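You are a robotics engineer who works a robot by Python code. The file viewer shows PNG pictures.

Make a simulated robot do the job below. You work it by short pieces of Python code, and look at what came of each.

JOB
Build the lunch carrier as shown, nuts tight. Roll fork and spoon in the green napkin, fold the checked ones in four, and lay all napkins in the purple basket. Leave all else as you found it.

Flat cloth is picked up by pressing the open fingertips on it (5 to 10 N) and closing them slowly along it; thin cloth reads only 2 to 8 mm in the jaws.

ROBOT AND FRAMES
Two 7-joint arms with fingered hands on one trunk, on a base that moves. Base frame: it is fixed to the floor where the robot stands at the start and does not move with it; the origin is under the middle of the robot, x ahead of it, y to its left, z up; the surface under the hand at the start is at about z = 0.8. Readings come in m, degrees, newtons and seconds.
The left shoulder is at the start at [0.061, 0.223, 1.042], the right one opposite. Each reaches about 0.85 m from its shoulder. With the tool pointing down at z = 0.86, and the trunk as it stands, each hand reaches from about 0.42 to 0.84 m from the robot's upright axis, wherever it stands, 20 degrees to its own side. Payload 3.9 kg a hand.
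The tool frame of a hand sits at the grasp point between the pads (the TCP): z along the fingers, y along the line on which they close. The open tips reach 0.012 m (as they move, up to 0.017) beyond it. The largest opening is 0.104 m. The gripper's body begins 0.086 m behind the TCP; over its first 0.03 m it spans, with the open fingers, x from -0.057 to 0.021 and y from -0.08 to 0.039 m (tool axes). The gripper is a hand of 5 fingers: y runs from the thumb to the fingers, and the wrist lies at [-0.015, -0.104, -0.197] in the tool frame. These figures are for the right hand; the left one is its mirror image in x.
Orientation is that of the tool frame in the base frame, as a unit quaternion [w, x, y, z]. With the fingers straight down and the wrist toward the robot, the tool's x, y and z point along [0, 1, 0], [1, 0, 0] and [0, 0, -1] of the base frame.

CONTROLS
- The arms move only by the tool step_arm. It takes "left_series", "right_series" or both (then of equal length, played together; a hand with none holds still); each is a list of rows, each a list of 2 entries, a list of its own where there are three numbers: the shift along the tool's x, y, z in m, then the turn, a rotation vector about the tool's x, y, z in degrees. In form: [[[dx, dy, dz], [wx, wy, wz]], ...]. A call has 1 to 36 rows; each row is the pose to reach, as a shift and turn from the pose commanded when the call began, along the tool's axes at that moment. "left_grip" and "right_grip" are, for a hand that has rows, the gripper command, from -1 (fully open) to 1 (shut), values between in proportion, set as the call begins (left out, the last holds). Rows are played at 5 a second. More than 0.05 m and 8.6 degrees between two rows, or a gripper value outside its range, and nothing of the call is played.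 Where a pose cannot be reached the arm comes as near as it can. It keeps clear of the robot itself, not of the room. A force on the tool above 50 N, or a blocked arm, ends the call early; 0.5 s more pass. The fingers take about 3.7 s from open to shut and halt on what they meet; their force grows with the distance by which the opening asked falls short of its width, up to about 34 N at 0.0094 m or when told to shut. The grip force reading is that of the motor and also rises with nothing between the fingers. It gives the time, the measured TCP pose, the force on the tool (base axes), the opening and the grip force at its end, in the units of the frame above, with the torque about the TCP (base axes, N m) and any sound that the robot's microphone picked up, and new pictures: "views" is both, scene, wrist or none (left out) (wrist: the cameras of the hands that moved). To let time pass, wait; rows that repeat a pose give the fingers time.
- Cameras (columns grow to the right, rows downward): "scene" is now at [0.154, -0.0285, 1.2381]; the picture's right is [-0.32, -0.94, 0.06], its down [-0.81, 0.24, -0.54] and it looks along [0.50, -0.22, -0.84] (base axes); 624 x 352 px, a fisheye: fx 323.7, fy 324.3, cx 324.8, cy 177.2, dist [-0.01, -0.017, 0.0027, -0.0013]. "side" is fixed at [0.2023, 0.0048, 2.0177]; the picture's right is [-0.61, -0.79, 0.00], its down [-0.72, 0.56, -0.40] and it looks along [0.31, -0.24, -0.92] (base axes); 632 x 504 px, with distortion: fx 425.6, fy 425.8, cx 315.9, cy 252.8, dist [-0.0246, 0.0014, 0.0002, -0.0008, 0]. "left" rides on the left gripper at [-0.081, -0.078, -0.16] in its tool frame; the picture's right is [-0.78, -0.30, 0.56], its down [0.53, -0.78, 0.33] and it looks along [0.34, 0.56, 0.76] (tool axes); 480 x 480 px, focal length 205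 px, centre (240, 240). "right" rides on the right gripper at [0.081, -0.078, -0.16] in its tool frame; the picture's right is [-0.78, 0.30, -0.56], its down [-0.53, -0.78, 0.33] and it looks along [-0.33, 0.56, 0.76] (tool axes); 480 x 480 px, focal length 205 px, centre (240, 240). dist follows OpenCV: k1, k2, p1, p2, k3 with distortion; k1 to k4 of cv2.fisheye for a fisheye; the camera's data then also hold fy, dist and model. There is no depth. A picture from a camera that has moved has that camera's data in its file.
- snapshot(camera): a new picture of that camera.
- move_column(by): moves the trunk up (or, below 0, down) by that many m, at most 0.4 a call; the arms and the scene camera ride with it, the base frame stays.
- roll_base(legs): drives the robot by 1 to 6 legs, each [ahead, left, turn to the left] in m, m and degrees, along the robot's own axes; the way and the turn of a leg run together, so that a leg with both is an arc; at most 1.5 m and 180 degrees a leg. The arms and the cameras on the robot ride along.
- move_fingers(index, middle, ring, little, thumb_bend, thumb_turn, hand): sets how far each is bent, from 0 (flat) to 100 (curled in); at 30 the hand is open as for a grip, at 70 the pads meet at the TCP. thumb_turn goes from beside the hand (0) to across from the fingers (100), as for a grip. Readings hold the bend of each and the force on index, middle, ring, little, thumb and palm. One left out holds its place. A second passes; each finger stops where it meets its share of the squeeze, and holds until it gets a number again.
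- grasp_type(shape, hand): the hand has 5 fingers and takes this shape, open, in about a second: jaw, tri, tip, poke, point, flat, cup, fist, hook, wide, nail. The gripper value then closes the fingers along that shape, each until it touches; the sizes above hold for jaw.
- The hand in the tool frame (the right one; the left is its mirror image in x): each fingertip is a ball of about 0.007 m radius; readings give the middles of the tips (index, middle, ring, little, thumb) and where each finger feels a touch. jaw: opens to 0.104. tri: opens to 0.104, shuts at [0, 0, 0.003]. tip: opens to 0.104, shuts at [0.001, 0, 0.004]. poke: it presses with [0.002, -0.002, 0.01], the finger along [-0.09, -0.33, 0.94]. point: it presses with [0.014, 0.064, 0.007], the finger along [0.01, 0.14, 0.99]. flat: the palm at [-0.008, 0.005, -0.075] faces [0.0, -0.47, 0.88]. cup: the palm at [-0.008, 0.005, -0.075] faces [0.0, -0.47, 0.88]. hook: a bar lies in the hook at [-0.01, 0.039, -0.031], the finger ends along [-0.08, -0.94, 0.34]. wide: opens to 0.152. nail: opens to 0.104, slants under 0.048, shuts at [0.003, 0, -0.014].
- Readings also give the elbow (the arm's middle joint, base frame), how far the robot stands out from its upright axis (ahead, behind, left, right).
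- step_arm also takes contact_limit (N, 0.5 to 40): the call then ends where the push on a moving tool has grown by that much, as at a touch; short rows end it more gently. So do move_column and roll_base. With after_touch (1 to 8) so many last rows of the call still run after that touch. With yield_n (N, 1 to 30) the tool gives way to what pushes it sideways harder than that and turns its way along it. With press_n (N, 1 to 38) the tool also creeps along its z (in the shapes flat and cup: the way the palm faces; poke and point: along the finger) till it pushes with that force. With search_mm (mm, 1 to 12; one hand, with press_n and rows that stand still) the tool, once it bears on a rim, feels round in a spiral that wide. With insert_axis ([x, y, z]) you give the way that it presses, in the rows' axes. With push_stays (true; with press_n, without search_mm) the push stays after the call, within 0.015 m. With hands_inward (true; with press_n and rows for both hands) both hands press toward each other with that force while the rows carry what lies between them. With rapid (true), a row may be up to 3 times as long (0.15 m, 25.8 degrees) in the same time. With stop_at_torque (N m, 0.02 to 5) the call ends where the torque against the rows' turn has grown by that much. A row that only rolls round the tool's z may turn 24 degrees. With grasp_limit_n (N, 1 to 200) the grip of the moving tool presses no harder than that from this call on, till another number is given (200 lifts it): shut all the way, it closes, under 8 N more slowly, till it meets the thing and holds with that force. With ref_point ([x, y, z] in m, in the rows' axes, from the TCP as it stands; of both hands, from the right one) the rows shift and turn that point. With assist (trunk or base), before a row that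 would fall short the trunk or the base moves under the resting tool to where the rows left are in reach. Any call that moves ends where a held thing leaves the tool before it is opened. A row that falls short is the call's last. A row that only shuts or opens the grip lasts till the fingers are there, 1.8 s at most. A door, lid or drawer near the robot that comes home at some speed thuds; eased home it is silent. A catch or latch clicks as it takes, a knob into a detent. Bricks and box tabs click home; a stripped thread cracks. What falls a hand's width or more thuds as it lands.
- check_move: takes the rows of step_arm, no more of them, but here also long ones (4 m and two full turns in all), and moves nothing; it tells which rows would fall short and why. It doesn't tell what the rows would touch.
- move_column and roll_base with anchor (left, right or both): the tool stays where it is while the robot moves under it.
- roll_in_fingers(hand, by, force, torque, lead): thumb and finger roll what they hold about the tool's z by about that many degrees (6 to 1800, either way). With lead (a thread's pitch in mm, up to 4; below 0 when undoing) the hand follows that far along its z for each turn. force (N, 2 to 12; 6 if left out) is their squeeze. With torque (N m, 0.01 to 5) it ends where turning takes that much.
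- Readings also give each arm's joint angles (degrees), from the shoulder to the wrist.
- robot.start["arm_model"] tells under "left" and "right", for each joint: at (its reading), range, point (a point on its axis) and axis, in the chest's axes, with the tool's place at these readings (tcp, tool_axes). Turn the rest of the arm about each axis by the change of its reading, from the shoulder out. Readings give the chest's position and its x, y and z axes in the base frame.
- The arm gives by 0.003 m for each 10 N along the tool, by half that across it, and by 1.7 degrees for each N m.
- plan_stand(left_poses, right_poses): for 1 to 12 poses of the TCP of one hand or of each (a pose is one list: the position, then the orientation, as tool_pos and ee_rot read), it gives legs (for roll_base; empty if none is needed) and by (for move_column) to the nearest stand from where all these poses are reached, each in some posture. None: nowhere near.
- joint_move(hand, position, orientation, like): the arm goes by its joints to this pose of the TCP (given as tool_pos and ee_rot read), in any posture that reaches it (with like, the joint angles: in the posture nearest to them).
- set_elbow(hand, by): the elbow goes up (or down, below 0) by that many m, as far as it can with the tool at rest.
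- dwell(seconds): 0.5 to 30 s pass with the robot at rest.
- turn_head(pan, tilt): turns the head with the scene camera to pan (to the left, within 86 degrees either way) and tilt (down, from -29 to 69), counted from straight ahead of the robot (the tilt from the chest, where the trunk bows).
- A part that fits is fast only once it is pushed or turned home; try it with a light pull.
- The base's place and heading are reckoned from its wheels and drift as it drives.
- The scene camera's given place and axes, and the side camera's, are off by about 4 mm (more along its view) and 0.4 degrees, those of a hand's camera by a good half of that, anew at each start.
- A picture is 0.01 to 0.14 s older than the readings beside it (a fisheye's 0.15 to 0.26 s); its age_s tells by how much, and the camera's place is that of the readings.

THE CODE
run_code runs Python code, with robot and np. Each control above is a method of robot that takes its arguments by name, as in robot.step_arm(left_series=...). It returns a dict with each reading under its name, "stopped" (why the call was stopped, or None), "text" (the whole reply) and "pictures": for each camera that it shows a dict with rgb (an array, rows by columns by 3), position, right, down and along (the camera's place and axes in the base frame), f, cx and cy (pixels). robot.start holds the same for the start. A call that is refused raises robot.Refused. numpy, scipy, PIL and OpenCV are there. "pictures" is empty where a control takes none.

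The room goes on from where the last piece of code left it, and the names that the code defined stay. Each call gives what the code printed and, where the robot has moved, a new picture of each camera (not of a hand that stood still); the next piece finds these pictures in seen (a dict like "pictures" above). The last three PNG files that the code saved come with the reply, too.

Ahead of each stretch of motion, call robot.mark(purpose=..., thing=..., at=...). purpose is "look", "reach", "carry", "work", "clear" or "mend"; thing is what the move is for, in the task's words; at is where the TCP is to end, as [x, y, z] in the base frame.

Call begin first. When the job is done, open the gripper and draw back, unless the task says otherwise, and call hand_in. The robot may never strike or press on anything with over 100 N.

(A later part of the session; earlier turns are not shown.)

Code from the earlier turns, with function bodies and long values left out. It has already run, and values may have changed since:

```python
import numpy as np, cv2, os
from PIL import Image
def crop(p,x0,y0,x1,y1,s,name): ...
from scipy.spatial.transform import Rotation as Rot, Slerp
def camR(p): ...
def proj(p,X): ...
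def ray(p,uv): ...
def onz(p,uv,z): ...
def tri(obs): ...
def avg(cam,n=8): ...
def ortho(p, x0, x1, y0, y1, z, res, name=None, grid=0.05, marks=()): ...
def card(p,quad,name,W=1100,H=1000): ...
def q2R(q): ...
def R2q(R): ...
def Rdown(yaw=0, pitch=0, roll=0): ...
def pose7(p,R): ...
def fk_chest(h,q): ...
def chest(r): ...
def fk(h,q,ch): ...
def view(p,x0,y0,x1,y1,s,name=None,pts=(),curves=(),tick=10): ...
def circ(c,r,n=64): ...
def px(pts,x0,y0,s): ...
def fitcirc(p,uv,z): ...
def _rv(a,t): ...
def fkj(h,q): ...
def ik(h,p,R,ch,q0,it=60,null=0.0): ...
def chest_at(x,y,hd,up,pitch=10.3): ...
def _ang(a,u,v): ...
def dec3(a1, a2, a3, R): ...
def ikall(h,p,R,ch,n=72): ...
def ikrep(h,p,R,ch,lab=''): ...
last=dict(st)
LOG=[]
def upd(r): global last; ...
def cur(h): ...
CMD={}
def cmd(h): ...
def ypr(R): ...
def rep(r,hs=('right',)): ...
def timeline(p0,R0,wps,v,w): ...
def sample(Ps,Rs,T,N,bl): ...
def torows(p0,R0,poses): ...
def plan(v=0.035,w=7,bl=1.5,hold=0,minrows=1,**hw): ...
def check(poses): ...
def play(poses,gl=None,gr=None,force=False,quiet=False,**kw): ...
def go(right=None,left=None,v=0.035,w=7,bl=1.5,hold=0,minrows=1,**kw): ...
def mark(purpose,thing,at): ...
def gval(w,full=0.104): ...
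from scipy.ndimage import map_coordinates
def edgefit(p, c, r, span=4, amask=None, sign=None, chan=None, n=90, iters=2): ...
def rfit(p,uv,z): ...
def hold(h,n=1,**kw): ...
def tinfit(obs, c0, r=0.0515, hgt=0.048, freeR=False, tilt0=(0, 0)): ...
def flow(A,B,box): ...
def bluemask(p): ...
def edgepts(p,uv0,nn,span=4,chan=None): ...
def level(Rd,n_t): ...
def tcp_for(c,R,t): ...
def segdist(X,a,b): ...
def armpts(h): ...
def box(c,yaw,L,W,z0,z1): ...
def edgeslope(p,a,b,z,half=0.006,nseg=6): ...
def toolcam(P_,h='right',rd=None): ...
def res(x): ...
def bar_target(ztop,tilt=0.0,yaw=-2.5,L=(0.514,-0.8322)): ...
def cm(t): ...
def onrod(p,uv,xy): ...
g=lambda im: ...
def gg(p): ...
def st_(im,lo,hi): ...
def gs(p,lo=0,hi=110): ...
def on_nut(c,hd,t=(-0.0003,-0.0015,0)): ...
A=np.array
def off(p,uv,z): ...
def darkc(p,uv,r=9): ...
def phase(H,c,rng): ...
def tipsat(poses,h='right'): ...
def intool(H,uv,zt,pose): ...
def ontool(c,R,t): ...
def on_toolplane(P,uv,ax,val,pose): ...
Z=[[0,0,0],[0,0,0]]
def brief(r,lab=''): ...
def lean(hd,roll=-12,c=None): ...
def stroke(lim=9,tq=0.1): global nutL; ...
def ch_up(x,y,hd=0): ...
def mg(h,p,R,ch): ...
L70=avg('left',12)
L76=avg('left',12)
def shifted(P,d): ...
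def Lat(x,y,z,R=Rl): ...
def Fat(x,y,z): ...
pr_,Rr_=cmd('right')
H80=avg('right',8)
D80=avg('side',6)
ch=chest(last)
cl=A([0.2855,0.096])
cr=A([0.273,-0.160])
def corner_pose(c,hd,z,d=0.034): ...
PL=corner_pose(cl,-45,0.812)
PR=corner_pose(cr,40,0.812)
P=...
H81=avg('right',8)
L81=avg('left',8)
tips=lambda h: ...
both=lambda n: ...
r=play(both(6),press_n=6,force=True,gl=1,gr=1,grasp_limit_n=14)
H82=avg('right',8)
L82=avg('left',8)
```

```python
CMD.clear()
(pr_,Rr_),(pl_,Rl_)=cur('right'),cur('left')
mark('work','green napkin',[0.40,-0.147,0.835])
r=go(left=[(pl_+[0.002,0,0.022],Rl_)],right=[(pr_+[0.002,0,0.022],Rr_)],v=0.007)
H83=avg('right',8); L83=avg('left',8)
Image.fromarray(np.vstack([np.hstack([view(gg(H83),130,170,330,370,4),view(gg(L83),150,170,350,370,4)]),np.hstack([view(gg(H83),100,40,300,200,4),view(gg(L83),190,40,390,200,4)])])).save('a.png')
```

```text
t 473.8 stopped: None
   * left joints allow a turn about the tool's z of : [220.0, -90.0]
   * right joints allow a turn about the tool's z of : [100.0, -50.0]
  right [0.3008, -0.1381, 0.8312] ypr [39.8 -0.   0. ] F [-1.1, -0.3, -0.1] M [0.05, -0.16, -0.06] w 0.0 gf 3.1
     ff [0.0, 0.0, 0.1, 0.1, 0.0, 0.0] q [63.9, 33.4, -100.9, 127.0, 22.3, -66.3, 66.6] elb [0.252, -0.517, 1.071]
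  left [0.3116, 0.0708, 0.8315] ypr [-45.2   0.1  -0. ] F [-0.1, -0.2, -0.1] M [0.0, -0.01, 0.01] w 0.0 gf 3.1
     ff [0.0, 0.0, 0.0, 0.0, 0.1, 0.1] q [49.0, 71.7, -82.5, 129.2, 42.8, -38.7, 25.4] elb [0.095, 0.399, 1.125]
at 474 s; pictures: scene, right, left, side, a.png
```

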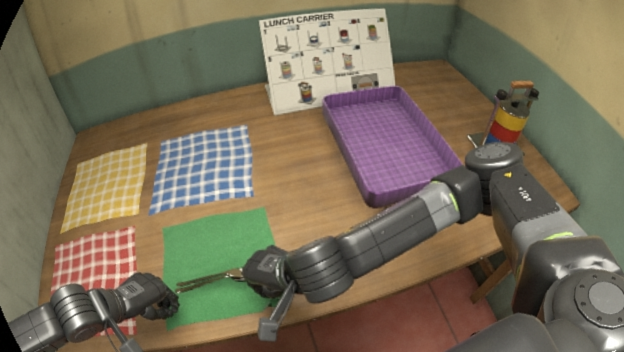

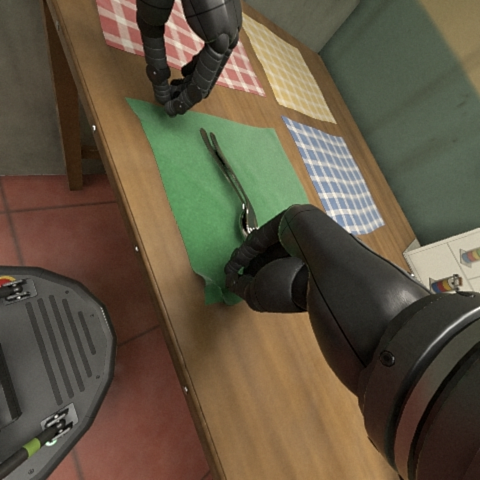

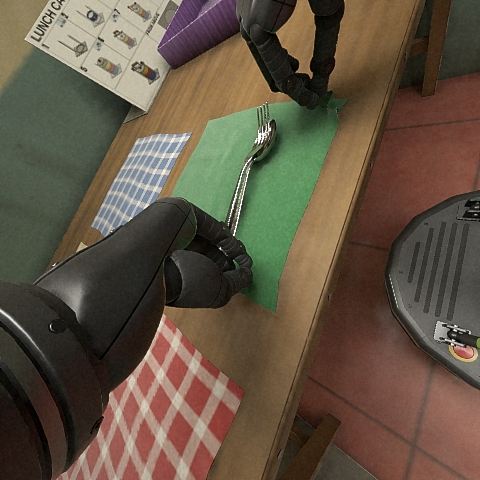

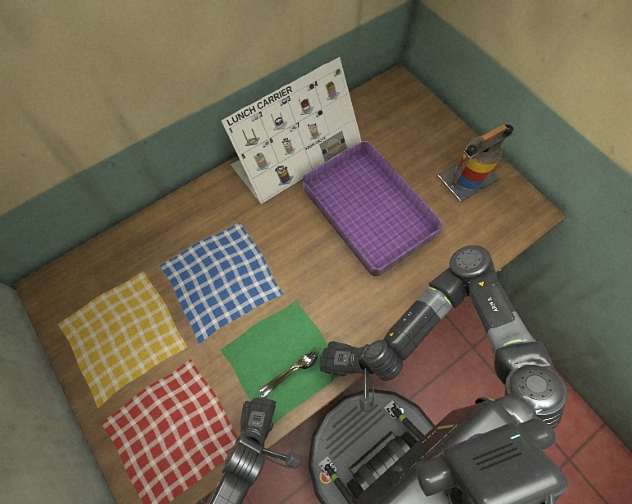

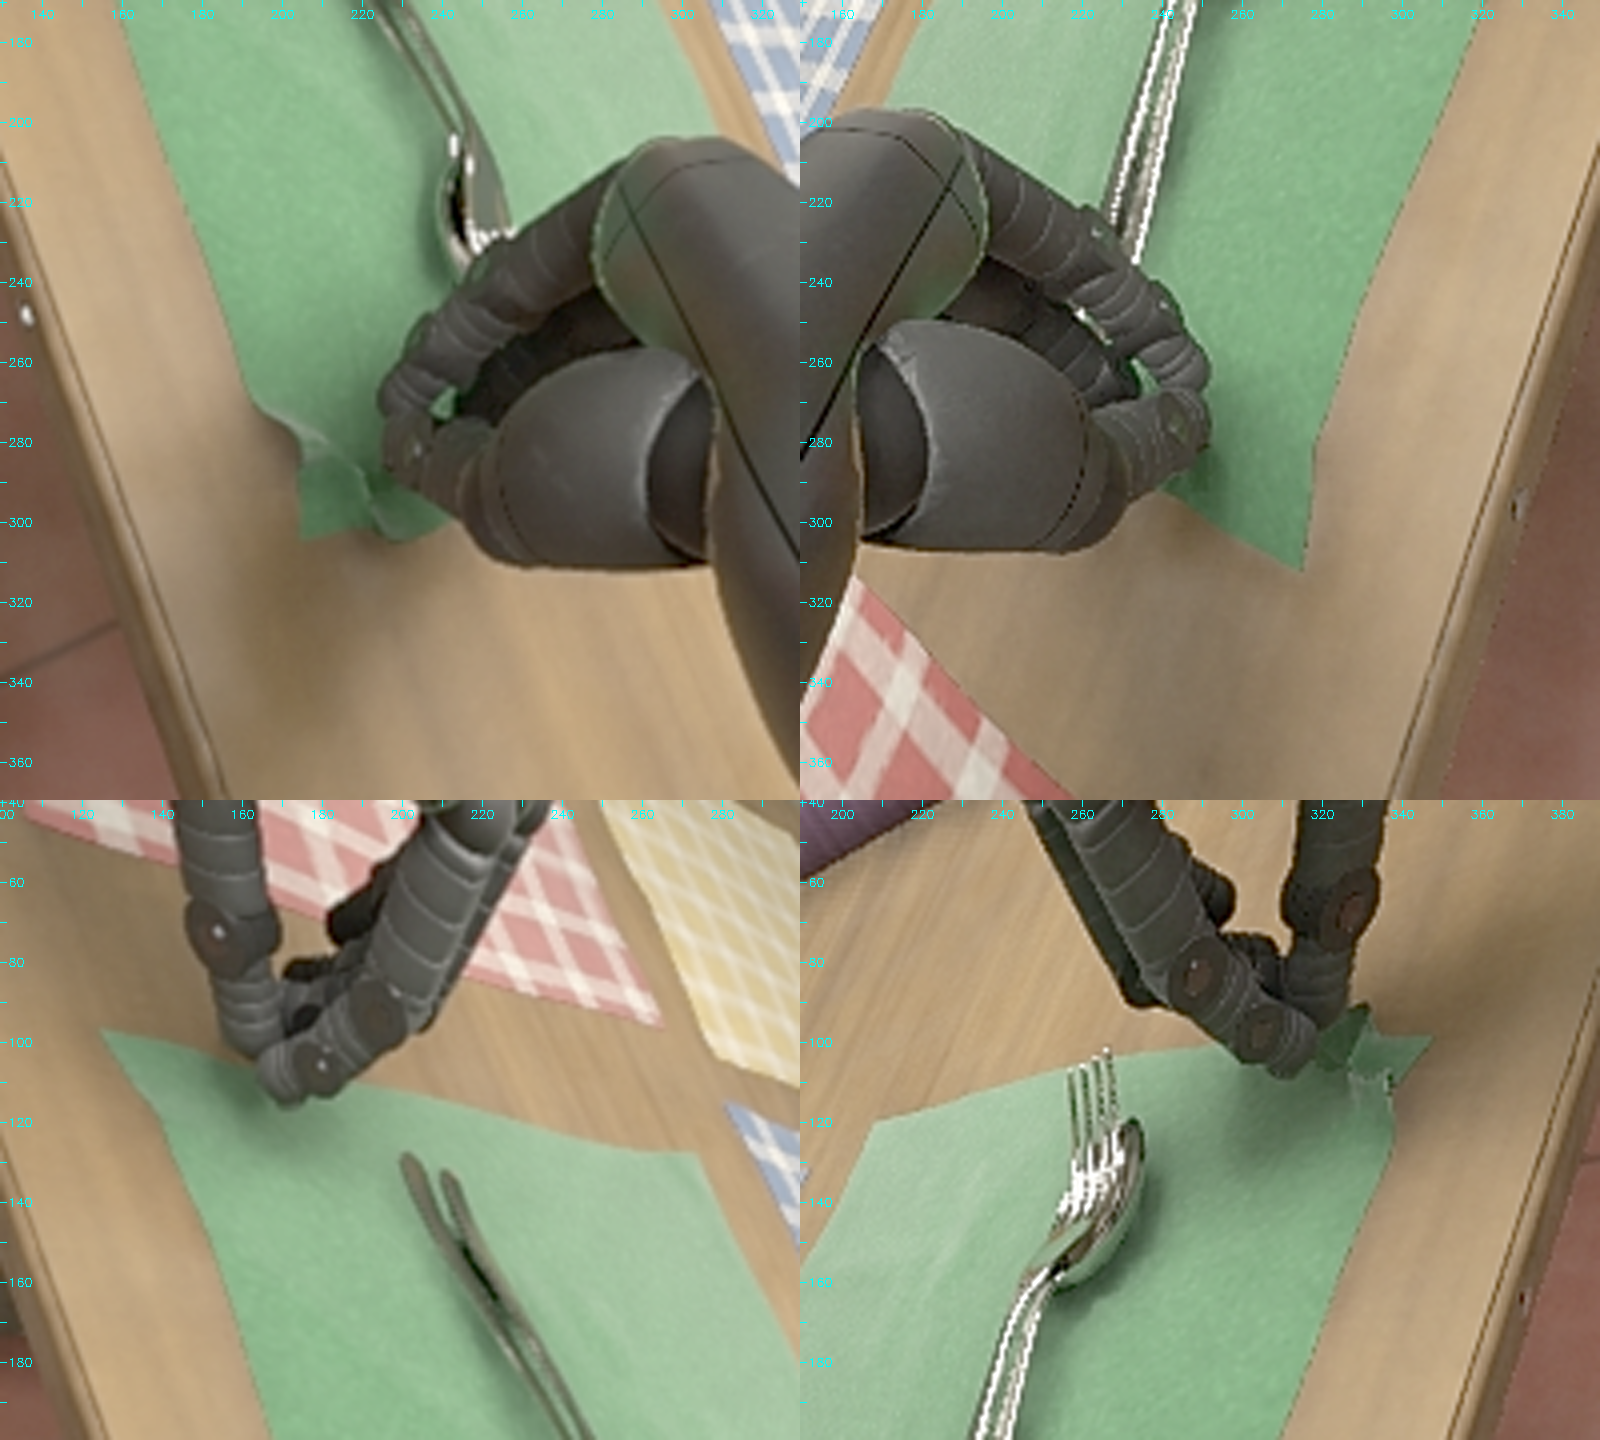

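```python
for L in LOG[-22:]:
    print(L['time'],L['left_shape'],L['left_grip_width'],L['left_grasp_force'],L['left_fingertips'][0],L['left_fingertips'][1],L['left_fingertips'][4],L['left_bend'])
H83=avg('right',24); L83=avg('left',24)
Image.fromarray(np.hstack([view(gs(H83,10,150),180,245,260,325,10),view(gs(L83,10,150),295,70,365,150,10)])).save('a.png')
Image.fromarray(np.hstack([ortho(P,0.24,0.44,-0.20,0.12,0.803,0.0005,grid=0.02) for P in (H83,L83)])).save('b.png')
```

```text
426.1 nail 0.0199 0.0 [-0.0037, 0.0167, -0.0133] [0.0093, -0.0041, -0.0469] [-0.0033, -0.0179, -0.0147] [72.0, 93.0, 95.0, 96.0, 50.0, 100.0]
427.1 nail 0.0199 0.1 [-0.0037, 0.0167, -0.0133] [0.0093, -0.0041, -0.0469] [-0.0033, -0.0179, -0.0147] [72.0, 93.0, 95.0, 96.0, 50.0, 100.0]
429.0 nail 0.0199 0.0 [-0.0037, 0.0167, -0.0133] [0.0093, -0.0041, -0.0469] [-0.0033, -0.0179, -0.0147] [72.0, 93.0, 95.0, 96.0, 50.0, 100.0]
430.6 nail 0.0023 5.0 [-0.0041, 0.0064, -0.0136] [0.0094, -0.0031, -0.0516] [-0.0025, -0.0109, -0.0165] [76.0, 96.0, 98.0, 99.0, 50.0, 100.0]
431.1 nail 0.0023 5.4 [-0.0044, 0.0062, -0.0144] [0.0089, -0.0034, -0.0556] [-0.0025, -0.0109, -0.0165] [76.0, 99.0, 100.0, 100.0, 50.0, 100.0]
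432.5 nail 0.0023 4.8 [-0.0044, 0.0062, -0.0144] [0.0089, -0.0035, -0.0577] [-0.0025, -0.0109, -0.0165] [76.0, 99.0, 100.0, 100.0, 100.0, 100.0]
436.2 nail 0.0 2.9 [-0.0042, 0.0028, -0.014] [0.009, -0.0035, -0.0545] [-0.0031, -0.0098, -0.016] [76.0, 97.0, 99.0, 100.0, 50.0, 100.0]
438.7 nail 0.0 3.3 [-0.0042, 0.0028, -0.014] [0.009, -0.0035, -0.0545] [-0.0031, -0.0098, -0.016] [76.0, 97.0, 99.0, 100.0, 50.0, 100.0]
443.3 nail 0.0 3.1 [-0.0042, 0.0028, -0.014] [0.009, -0.0035, -0.0545] [-0.0031, -0.0098, -0.016] [76.0, 97.0, 99.0, 100.0, 50.0, 100.0]
444.5 nail 0.0324 0.0 [-0.002, 0.0231, -0.0138] [0.0081, -0.004, -0.0476] [-0.0015, -0.0237, -0.0152] [70.0, 93.0, 95.0, 97.0, 50.0, 100.0]
446.3 nail 0.0324 0.1 [-0.002, 0.0231, -0.0138] [0.0081, -0.004, -0.0476] [-0.0015, -0.0237, -0.0152] [70.0, 93.0, 95.0, 97.0, 50.0, 100.0]
451.6 nail 0.0324 0.1 [-0.002, 0.0231, -0.0138] [0.0081, -0.004, -0.0476] [-0.0015, -0.0237, -0.0152] [70.0, 93.0, 95.0, 97.0, 50.0, 100.0]
453.6 nail 0.0324 0.0 [-0.002, 0.0231, -0.0138] [0.0081, -0.004, -0.0476] [-0.0015, -0.0237, -0.0152] [70.0, 93.0, 95.0, 97.0, 50.0, 100.0]
455.4 nail 0.0324 0.0 [-0.002, 0.0231, -0.0138] [0.0081, -0.004, -0.0476] [-0.0015, -0.0237, -0.0152] [70.0, 93.0, 95.0, 97.0, 50.0, 100.0]
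458.1 nail 0.0324 0.0 [-0.002, 0.0231, -0.0138] [0.0081, -0.004, -0.0476] [-0.0015, -0.0237, -0.0152] [70.0, 93.0, 95.0, 97.0, 50.0, 100.0]
458.9 jaw 0.0952 0.0 [-0.0056, 0.0572, 0.0029] [0.0114, 0.0537, 0.0042] [-0.0014, -0.0578, 0.0017] [32.0, 34.0, 34.0, 41.0, 33.0, 98.0]
459.9 jaw 0.1041 0.1 [-0.0058, 0.0585, 0.0029] [0.0109, 0.0595, 0.0039] [-0.0002, -0.0597, 0.002] [30.0, 30.0, 30.0, 33.0, 33.0, 97.0]
463.0 jaw 0.0293 0.1 [-0.0062, 0.0221, 0.004] [0.0114, 0.0217, 0.004] [0.0003, -0.023, 0.0029] [58.0, 59.0, 58.0, 58.0, 59.0, 100.0]
464.3 jaw 0.0293 0.1 [-0.0062, 0.0221, 0.004] [0.0114, 0.0217, 0.004] [0.0003, -0.023, 0.0029] [58.0, 59.0, 58.0, 58.0, 59.0, 100.0]
465.9 jaw 0.0316 0.1 [-0.0062, 0.0221, 0.004] [0.0114, 0.0217, 0.004] [0.0003, -0.023, 0.0029] [59.0, 59.0, 58.0, 58.0, 57.0, 100.0]
472.1 jaw 0.0 14.0 [-0.0073, 0.0109, 0.0038] [0.01, -0.0021, 0.0028] [-0.0005, 0.0027, 0.002] [68.0, 72.0, 72.0, 72.0, 70.0, 100.0]
473.8 jaw 0.0 3.1 [-0.0063, 0.0129, 0.0045] [0.0113, 0.0001, 0.0028] [-0.0007, 0.0017, 0.0013] [66.0, 72.0, 71.0, 71.0, 70.0, 100.0]
at 474 s; pictures: a.png, b.png
```

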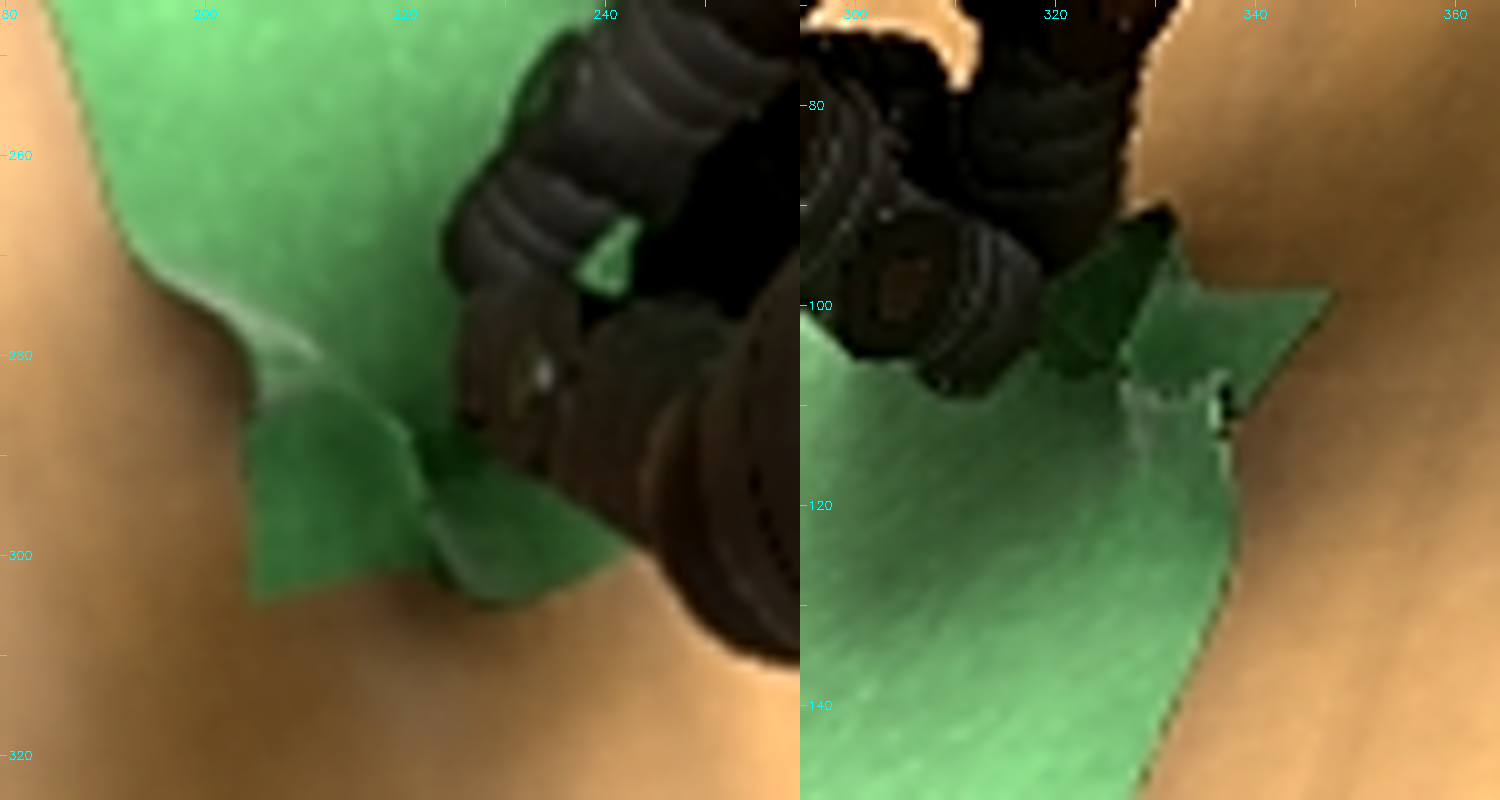

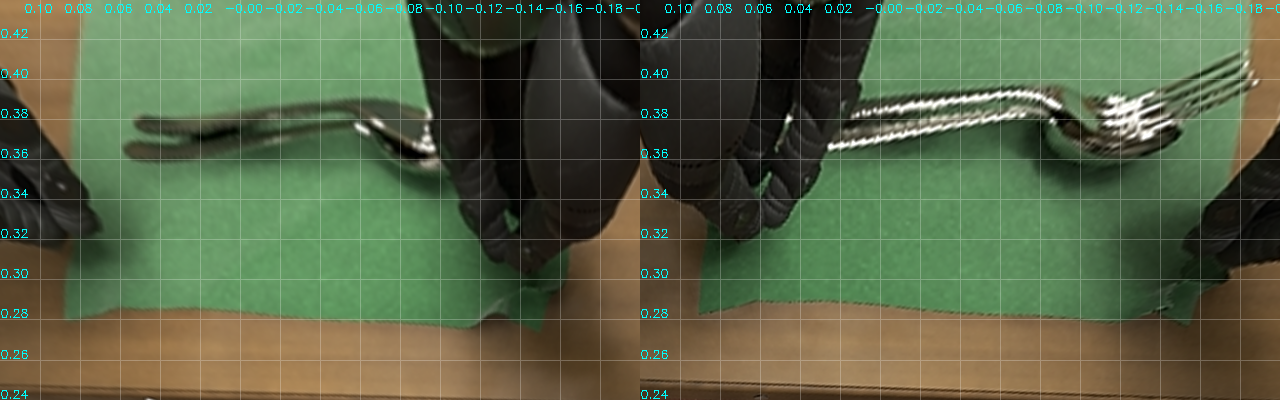

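```python
def edge_x(P,xs,ys,z=0.803,chan=(-1,1,0),sign=1,axis=0):
    # for each y the x where the colour changes most (axis 0), or the other way round
    G=np.stack(np.meshgrid(xs,ys,indexing='ij'),-1) if axis==0 else np.stack(np.meshgrid(ys,xs,indexing='ij'),-1).transpose(1,0,2)
    X=np.concatenate([G,np.full(G.shape[:2]+(1,),z)],-1); uv=proj(P,X)
    im=P['rgb'].astype(float)@A(chan,float)
    V=map_coordinates(im,[uv[...,1],uv[...,0]],order=1)
    lo=V[:8].mean(0); hi=V[-8:].mean(0); W=np.clip((V-lo)/(hi-lo),0,1)
    return xs[-1]-W.sum(0)*(xs[1]-xs[0])
from scipy.ndimage import gaussian_filter1d as gf1
def plot(curves,name,W=1200,H=260):
    ims=[]
    for t,v,lab in curves:
        im=np.full((H,W,3),255,np.uint8); u=(t-t.min())/(t.max()-t.min())*(W-1); w=(H-20)-(v-v.min())/(np.ptp(v)+1e-9)*(H-40)
        for g_ in np.arange(np.ceil(t.min()/0.01)*0.01,t.max(),0.01):
            c=int((g_-t.min())/(t.max()-t.min())*(W-1)); cv2.line(im,(c,0),(c,H),(220,220,220),1); cv2.putText(im,'%d'%round(g_*100),(c,H-4),0,.35,(0,0,0),1)
        cv2.polylines(im,[np.int32(np.c_[u,w])],False,(200,0,0),1,cv2.LINE_AA); cv2.putText(im,lab+' range %.4f'%np.ptp(v),(5,14),0,.5,(0,0,0),1); ims.append(im)
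    Image.fromarray(np.vstack(ims)).save(name)
ys=np.arange(-0.105,0.083,0.0005); cs=[]
for P,lab in ((H83,'H83'),(L83,'L83'),(L76,'L76')):
    e=edge_x(P,np.arange(0.268,0.302,0.0002),ys); e=gf1(e,3); cs.append((ys,e-np.polyval(np.polyfit(ys,e,1),ys),lab))
ys2=np.arange(-0.165,0.07,0.0005); e=gf1(edge_x(L70,np.arange(0.525,0.562,0.0002),ys2),3); cs.append((ys2,e-np.polyval(np.polyfit(ys2,e,1),ys2),'far L70'))
plot(cs,'a.png')
```

```text
at 474 s; pictures: a.png
```

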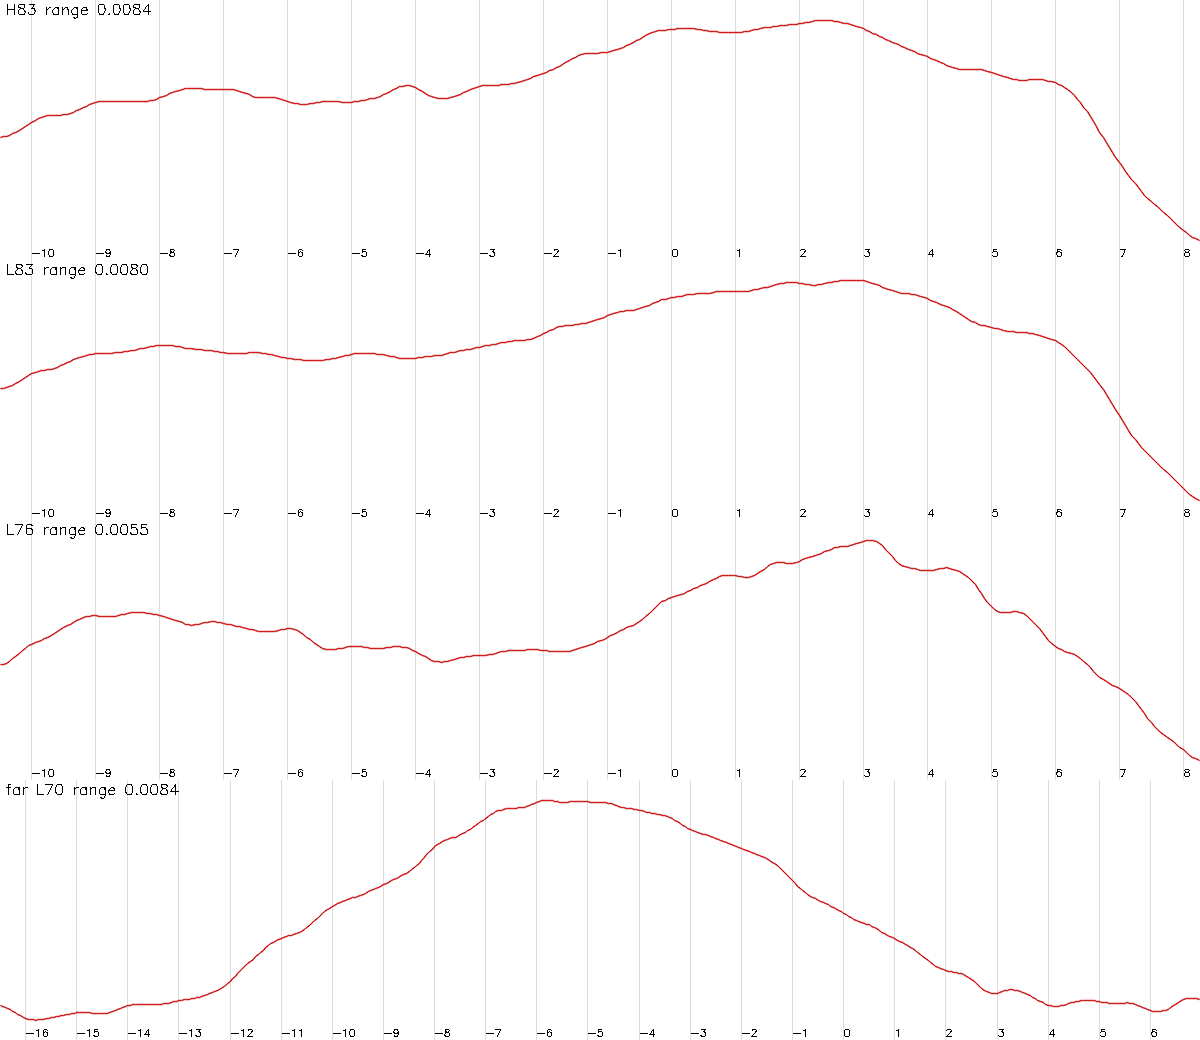

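```python
PL=(A([0.316,0.060,0.812]),Rdown(-20,2.5)); PR=(A([0.304,-0.128,0.812]),Rdown(40,2.5))
mark('mend','green napkin',PR[0])
r=go(left=[(PL[0]+[0,0,0.02],PL[1])],right=[(PR[0]+[0,0,0.02],PR[1])],v=0.01,w=4,minrows=9,gl=gval(0.045),gr=gval(0.05),quiet=True)
print(r['left_fingertips'],r['right_fingertips'])
r=go(left=[(PL[0]+[0,0,0.002],PL[1])],right=[(PR[0]+[0,0,0.002],PR[1])],v=0.006,quiet=True)
M0={h:A(last[h+'_moment']) for h in ('left','right')}; print(r['left_ft_force'],r['right_ft_force'],M0)
r=play(both(5),press_n=8,force=True)
H84=avg('right',8); L84=avg('left',8)
Image.fromarray(np.vstack([np.hstack([view(gg(H84),130,170,330,370,4),view(gg(L84),150,170,350,370,4)]),np.hstack([view(gg(H84),100,40,300,200,4),view(gg(L84),190,40,390,200,4)])])).save('a.png')
```

```text
[[-0.006, 0.0294, 0.0036], [0.0109, 0.0294, 0.0038], [0.0276, 0.0297, -0.0002], [0.0413, 0.0323, -0.0123], [0.0001, -0.0311, 0.0031]] [[0.0066, 0.0319, 0.0042], [-0.0106, 0.0319, 0.004], [-0.0279, 0.0331, -0.0001], [-0.0431, 0.0346, -0.012], [-0.0002, -0.0328, 0.0025]]
[0.4, -0.3, 3.7] [-1.4, -0.5, 5.9] {'left': array([0.06, 0.16, 0.01]), 'right': array([-0.06, -0.13, -0.05])}
t 479.6 stopped: None
   * left_mean force : [-0.29, 0.05, 7.54]
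   * left_touch : [None, None, None, None, [-0.0041, -0.0342, 0.0121]]
   * right_mean force : [-1.09, -1.08, 7.83]
   * right_touch : [None, [-0.012, 0.0492, 0.0001], None, [-0.0434, 0.039, -0.0058], [0.0033, -0.0368, 0.0122]]
   * left joints allow a turn about the tool's z of : [260.0, -60.0]
   * right joints allow a turn about the tool's z of : [60.0, -50.0]
  left [0.3164, 0.0602, 0.813] ypr [-19.9   1.7   0.1] F [-0.3, 0.2, 6.3] M [0.07, 0.21, 0.0] w 0.0449 gf 0.1
     ff [0.1, 0.1, 0.0, 0.1, 6.3, 0.0] q [36.0, 64.5, -75.6, 132.3, 14.3, -56.8, 62.6] elb [0.099, 0.381, 1.077]
  right [0.304, -0.1283, 0.8131] ypr [40.4  2.3 -0.4] F [-0.5, -1.5, 7.9] M [-0.09, -0.07, -0.03] w 0.0503 gf 0.2
     ff [0.0, 0.7, 0.0, 1.2, 5.8, 0.0] q [60.6, 32.1, -101.4, 124.0, 16.8, -64.0, 66.9] elb [0.247, -0.511, 1.055]
at 480 s; pictures: scene, right, left, side, a.png
```

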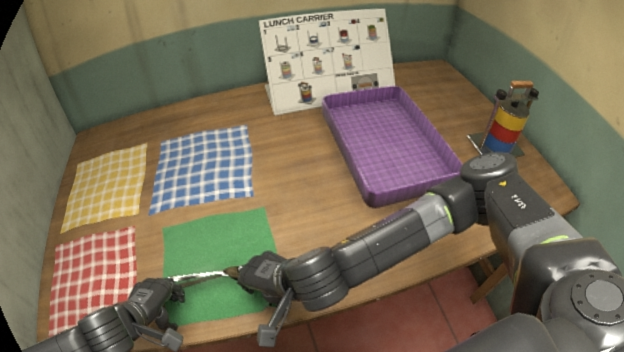

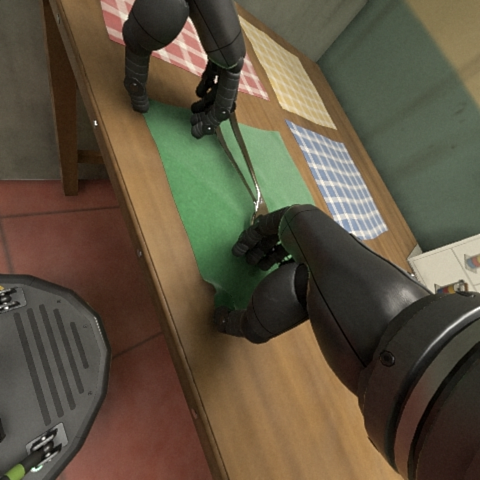

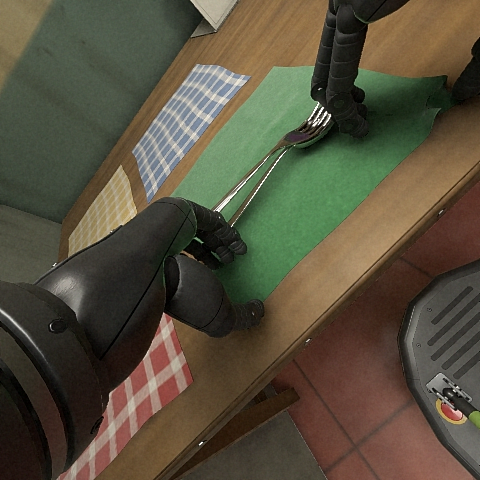

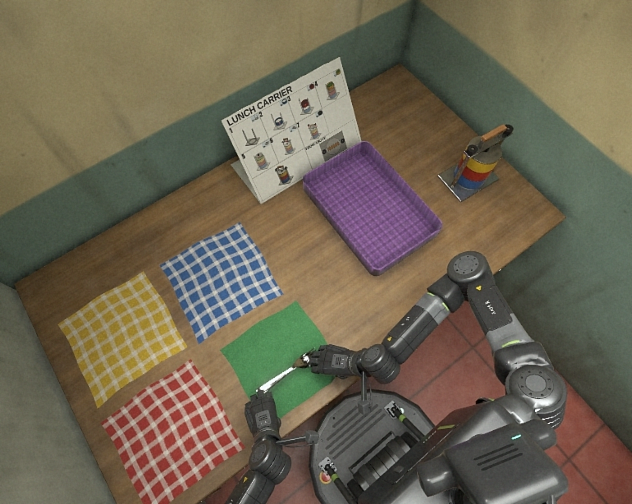

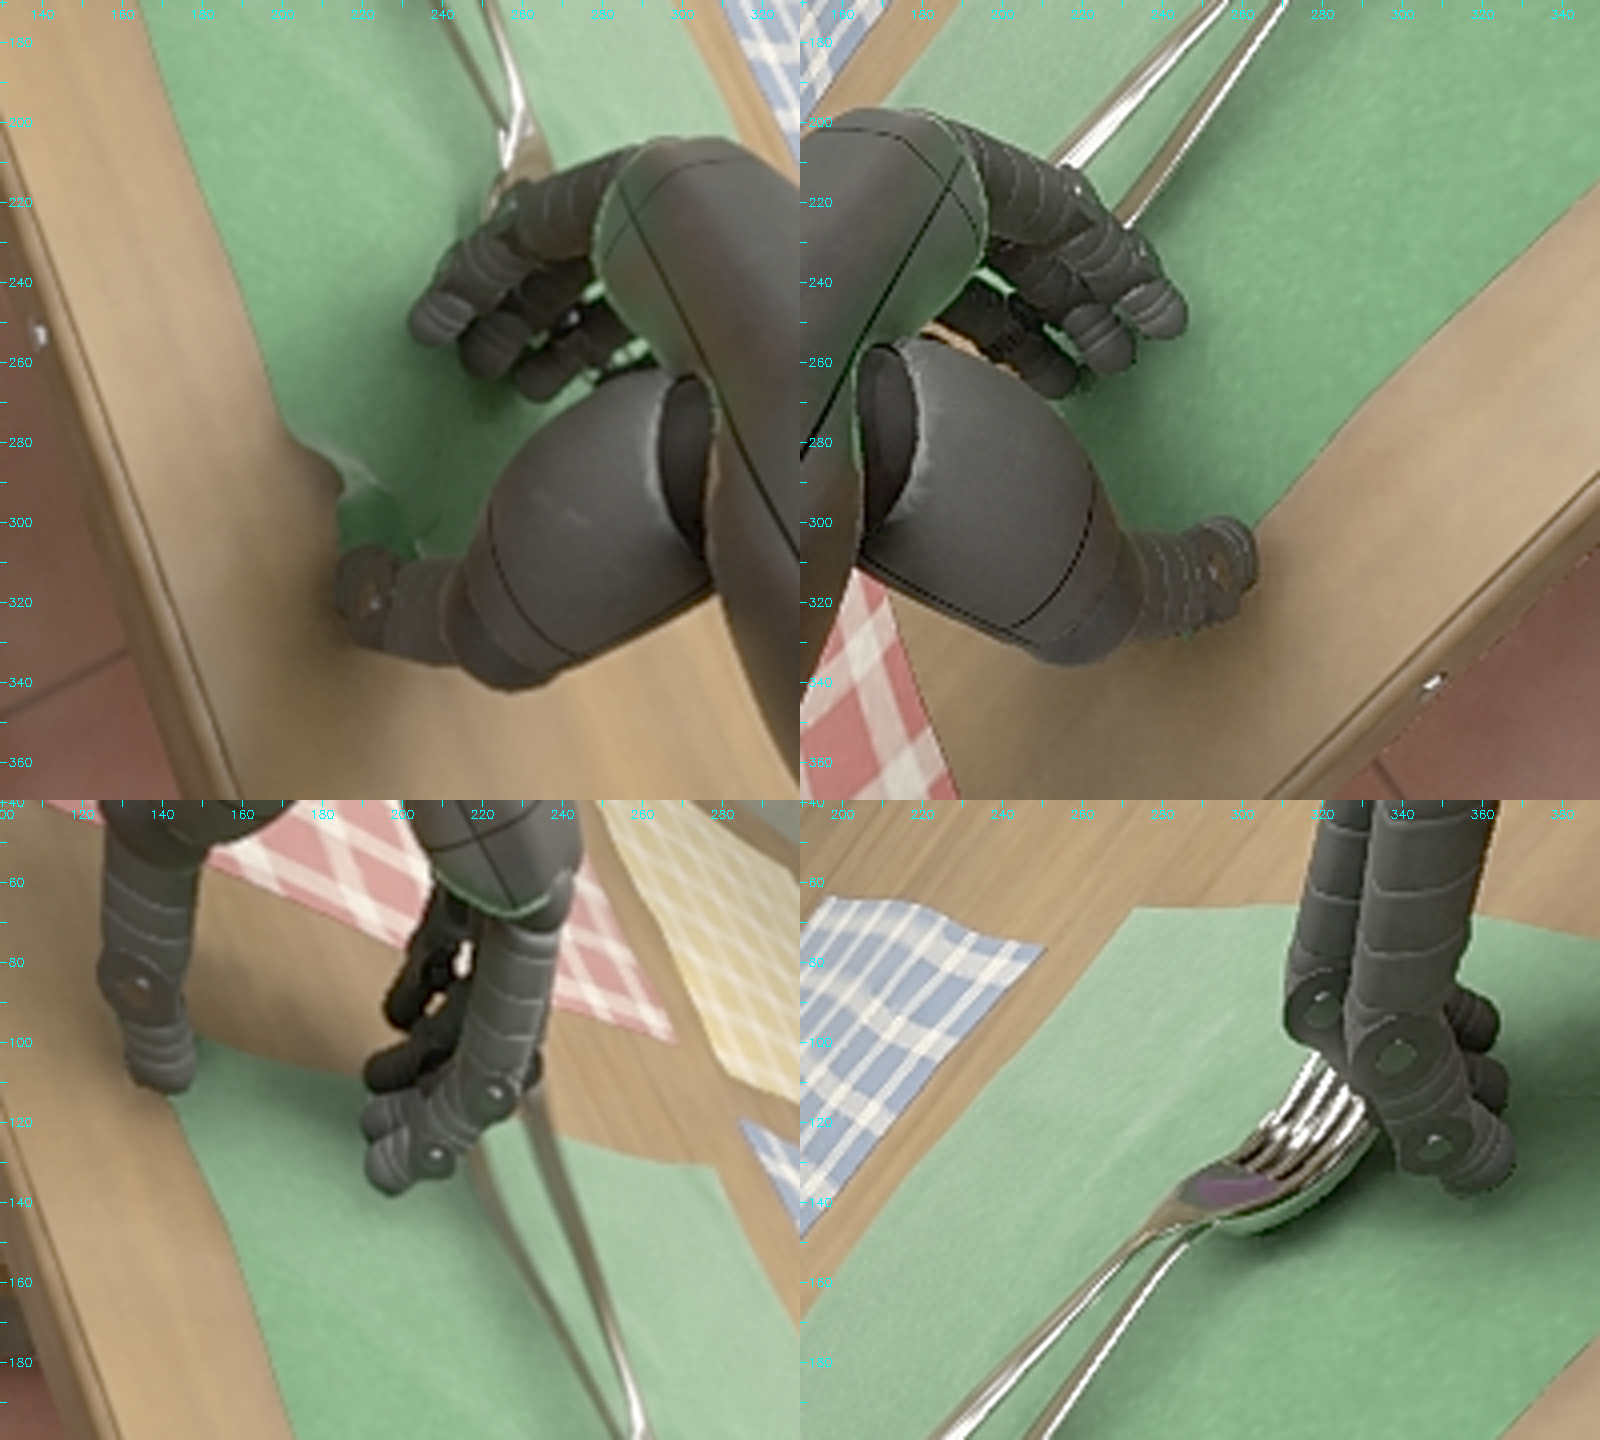

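```python
def rows_rot(h,dp,n):
    return [[[0,0,0],[dp*min(1,(i+1)/2),0,0]] for i in range(n)]
# sign of a pitch change in tool axes
print(Rot.from_matrix(Rdown(0,2.5).T@Rdown(0,0.8)).as_rotvec(degrees=True))
s=np.sign(Rot.from_matrix(Rdown(0,2.5).T@Rdown(0,0.8)).as_rotvec()[0])
r=upd(robot.step_arm(left_series=rows_rot('left',s*1.7,4),right_series=rows_rot('right',s*1.5,4),press_n=8)); CMD.clear(); rep(r,('left','right'))
r=upd(robot.step_arm(left_series=[Z]*2,right_series=[Z]*2,press_n=8,left_grip=gval(0.022),right_grip=gval(0.022))); rep(r,('left','right'))
H85=avg('right',8); L85=avg('left',8)
def four(H,L,name='a.png',top=((130,170,330,370),(150,170,350,370)),bot=((100,40,300,200),(280,20,480,180))):
    Image.fromarray(np.vstack([np.hstack([view(gg(H),*top[0],4),view(gg(L),*top[1],4)]),np.hstack([view(gg(H),*bot[0],4),view(gg(L),*bot[1],4)])])).save(name)
four(H85,L85)
```

```text
[1.7 0.  0. ]
t 481.4 stopped: None
   * left_mean force : [-0.6, 0.42, 7.92]
   * left_touch : [None, None, None, None, [-0.004, -0.0346, 0.012]]
   * right_mean force : [0.94, -1.32, 6.85]
   * right_touch : [None, None, None, None, [0.0042, -0.0357, 0.0123]]
   * left joints allow a turn about the tool's z of : [250.0, -60.0]
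   * right joints allow a turn about the tool's z of : [60.0, -50.0]
  left [0.3175, 0.0602, 0.8122] ypr [-19.9   0.4   0.3] F [-0.9, 0.2, 7.8] M [0.03, 0.18, 0.0] w 0.0452 gf 0.0
     ff [0.0, 0.1, 0.0, 0.1, 5.9, 0.0] q [37.1, 63.7, -75.7, 131.7, 16.7, -58.0, 61.2] elb [0.103, 0.379, 1.076]
  right [0.305, -0.1285, 0.8124] ypr [40.3  0.7 -0.3] F [0.9, -1.5, 5.6] M [-0.06, 0.1, 0.05] w 0.0503 gf 0.0
     ff [0.0, 0.0, 0.1, 0.1, 5.4, 0.1] q [61.4, 31.5, -101.2, 123.2, 19.5, -64.4, 66.1] elb [0.25, -0.507, 1.057]
t 483.5 stopped: None
   * left_mean force : [1.14, -0.01, 10.05]
   * left_touch : [None, None, None, None, [-0.0042, -0.0114, 0.0111]]
   * right_mean force : [-2.25, -2.04, 6.05]
   * right_touch : [None, None, None, None, [0.0041, -0.0198, 0.0125]]
   * left joints allow a turn about the tool's z of : [250.0, -70.0]
   * right joints allow a turn about the tool's z of : [60.0, -50.0]
  left [0.318, 0.0599, 0.8108] ypr [-19.9   0.9   0.3] F [0.7, 0.0, 10.2] M [-0.03, 0.0, 0.01] w 0.0156 gf 0.9
     ff [0.2, 0.0, 0.1, 0.0, 3.8, 0.0] q [36.6, 63.7, -75.6, 131.5, 15.6, -57.4, 61.6] elb [0.102, 0.379, 1.075]
  right [0.3031, -0.1284, 0.812] ypr [40.2  0.7 -0.1] F [-2.0, -2.0, 5.6] M [-0.03, -0.01, -0.03] w 0.0222 gf 0.1
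     ff [0.1, 0.0, 0.1, 0.1, 5.4, 0.1] q [61.2, 31.5, -101.2, 123.4, 19.2, -64.5, 66.3] elb [0.25, -0.507, 1.056]
at 484 s; pictures: scene, right, left, side, a.png
```

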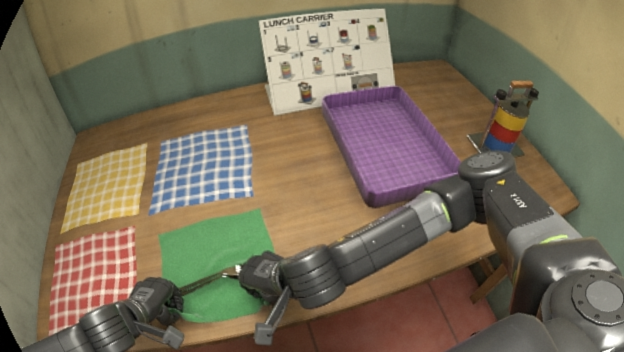

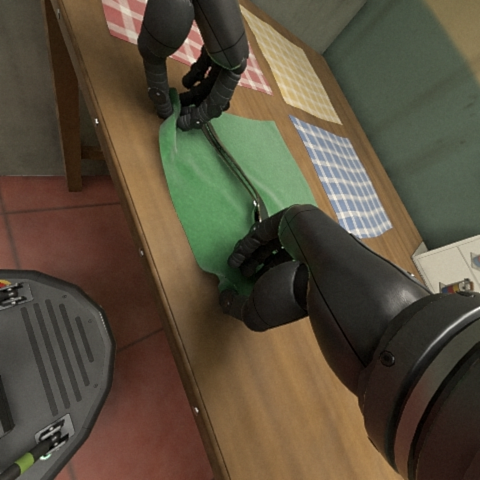

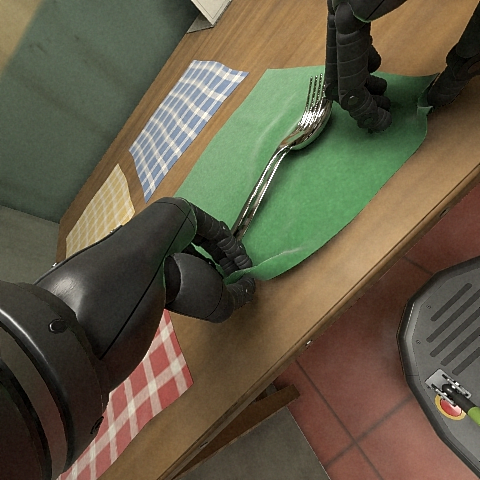

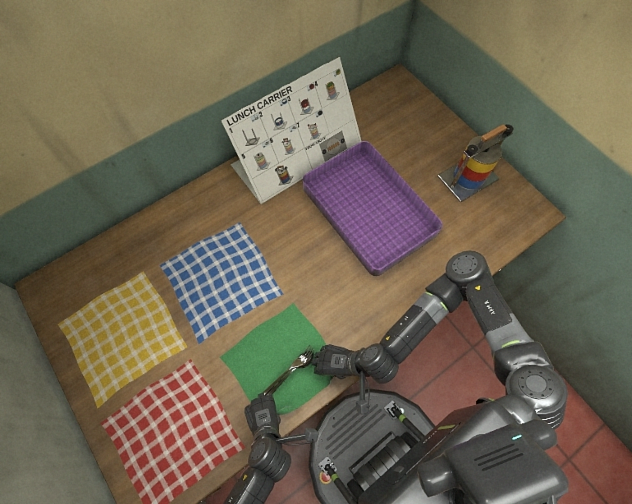

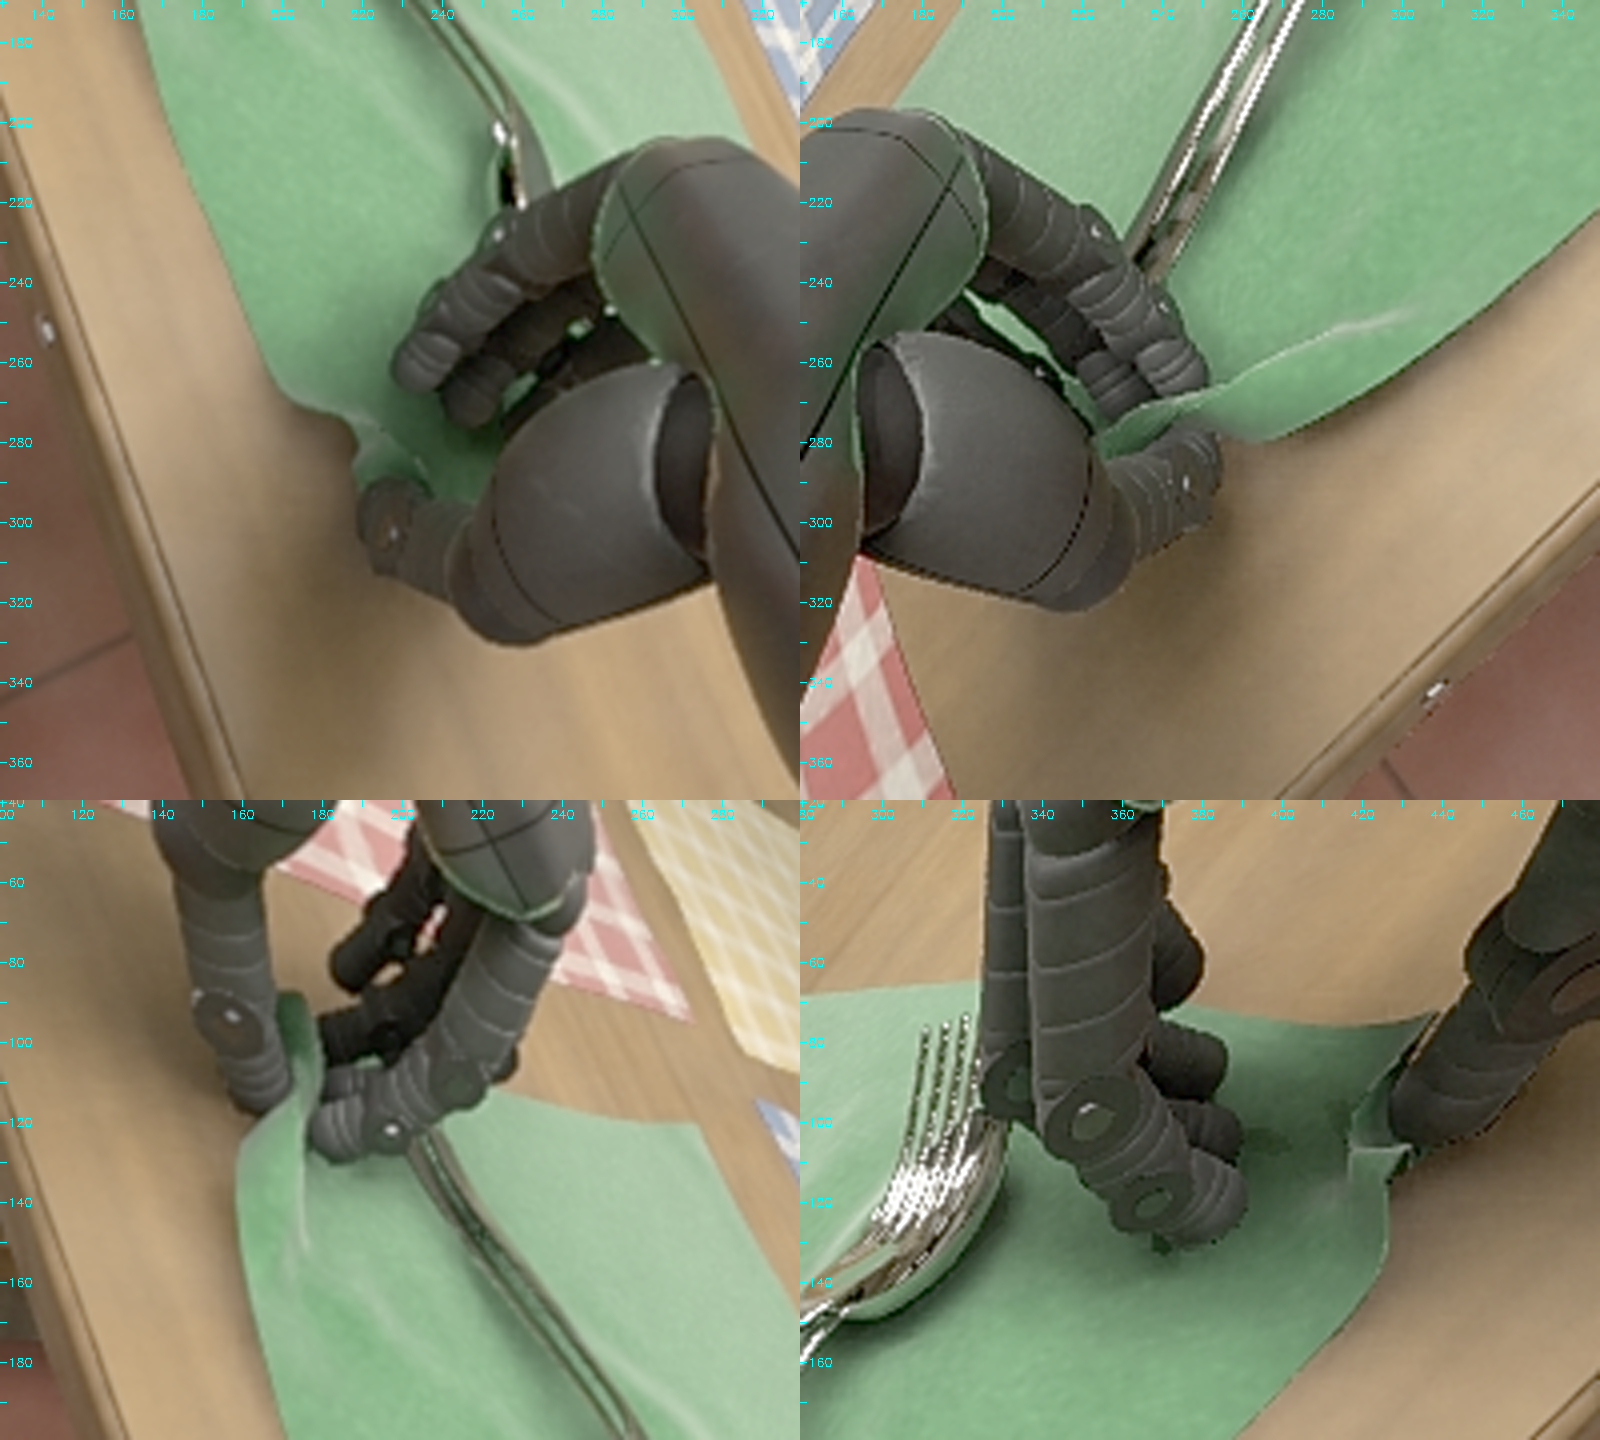

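```python
r=upd(robot.step_arm(left_series=[Z]*2,right_series=[Z]*2,press_n=8,left_grip=1,right_grip=1,grasp_limit_n=14)); rep(r,('left','right'))
print(r['left_fingertips'],r['right_fingertips'])
H86=avg('right',8); L86=avg('left',8); four(H86,L86)
```

```text
t 485.6 stopped: None
   * left_mean force : [-0.25, -0.12, 7.95]
   * left_touch : [[-0.0104, 0.009, 0.0104], None, None, None, None]
   * right_mean force : [-2.03, -0.79, 6.6]
   * right_touch : [None, [-0.0085, 0.0004, 0.0137], None, None, [0.0026, -0.0107, 0.012]]
   * left joints allow a turn about the tool's z of : [250.0, -60.0]
   * right joints allow a turn about the tool's z of : [60.0, -50.0]
  left [0.3175, 0.0603, 0.8113] ypr [-19.9   0.9   0.2] F [-0.2, -0.1, 7.8] M [-0.07, -0.04, -0.01] w 0.007 gf 14.0
     ff [0.4, 0.1, 0.1, 0.1, 0.0, 0.0] q [36.6, 63.8, -75.6, 131.6, 15.8, -57.5, 61.6] elb [0.102, 0.379, 1.076]
  right [0.3033, -0.128, 0.8129] ypr [40.2  0.9 -0.2] F [-1.6, -1.0, 7.6] M [0.03, -0.1, -0.02] w 0.0 gf 13.8
     ff [0.0, 3.0, 0.1, 0.1, 2.8, 0.0] q [61.1, 31.6, -101.1, 123.5, 19.0, -64.5, 66.3] elb [0.249, -0.508, 1.056]
[[-0.0062, 0.0089, 0.0029], [0.0107, 0.0076, 0.0021], [0.0279, 0.0051, 0.0005], [0.043, 0.0066, -0.0119], [0.0001, -0.0044, 0.0001]] [[0.0078, 0.0024, 0.0045], [-0.0122, 0.0008, 0.0055], [-0.029, 0.0003, -0.0006], [-0.0419, 0.0022, -0.0116], [-0.0002, -0.006, 0.0036]]
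at 486 s; pictures: scene, right, left, side, a.png
```

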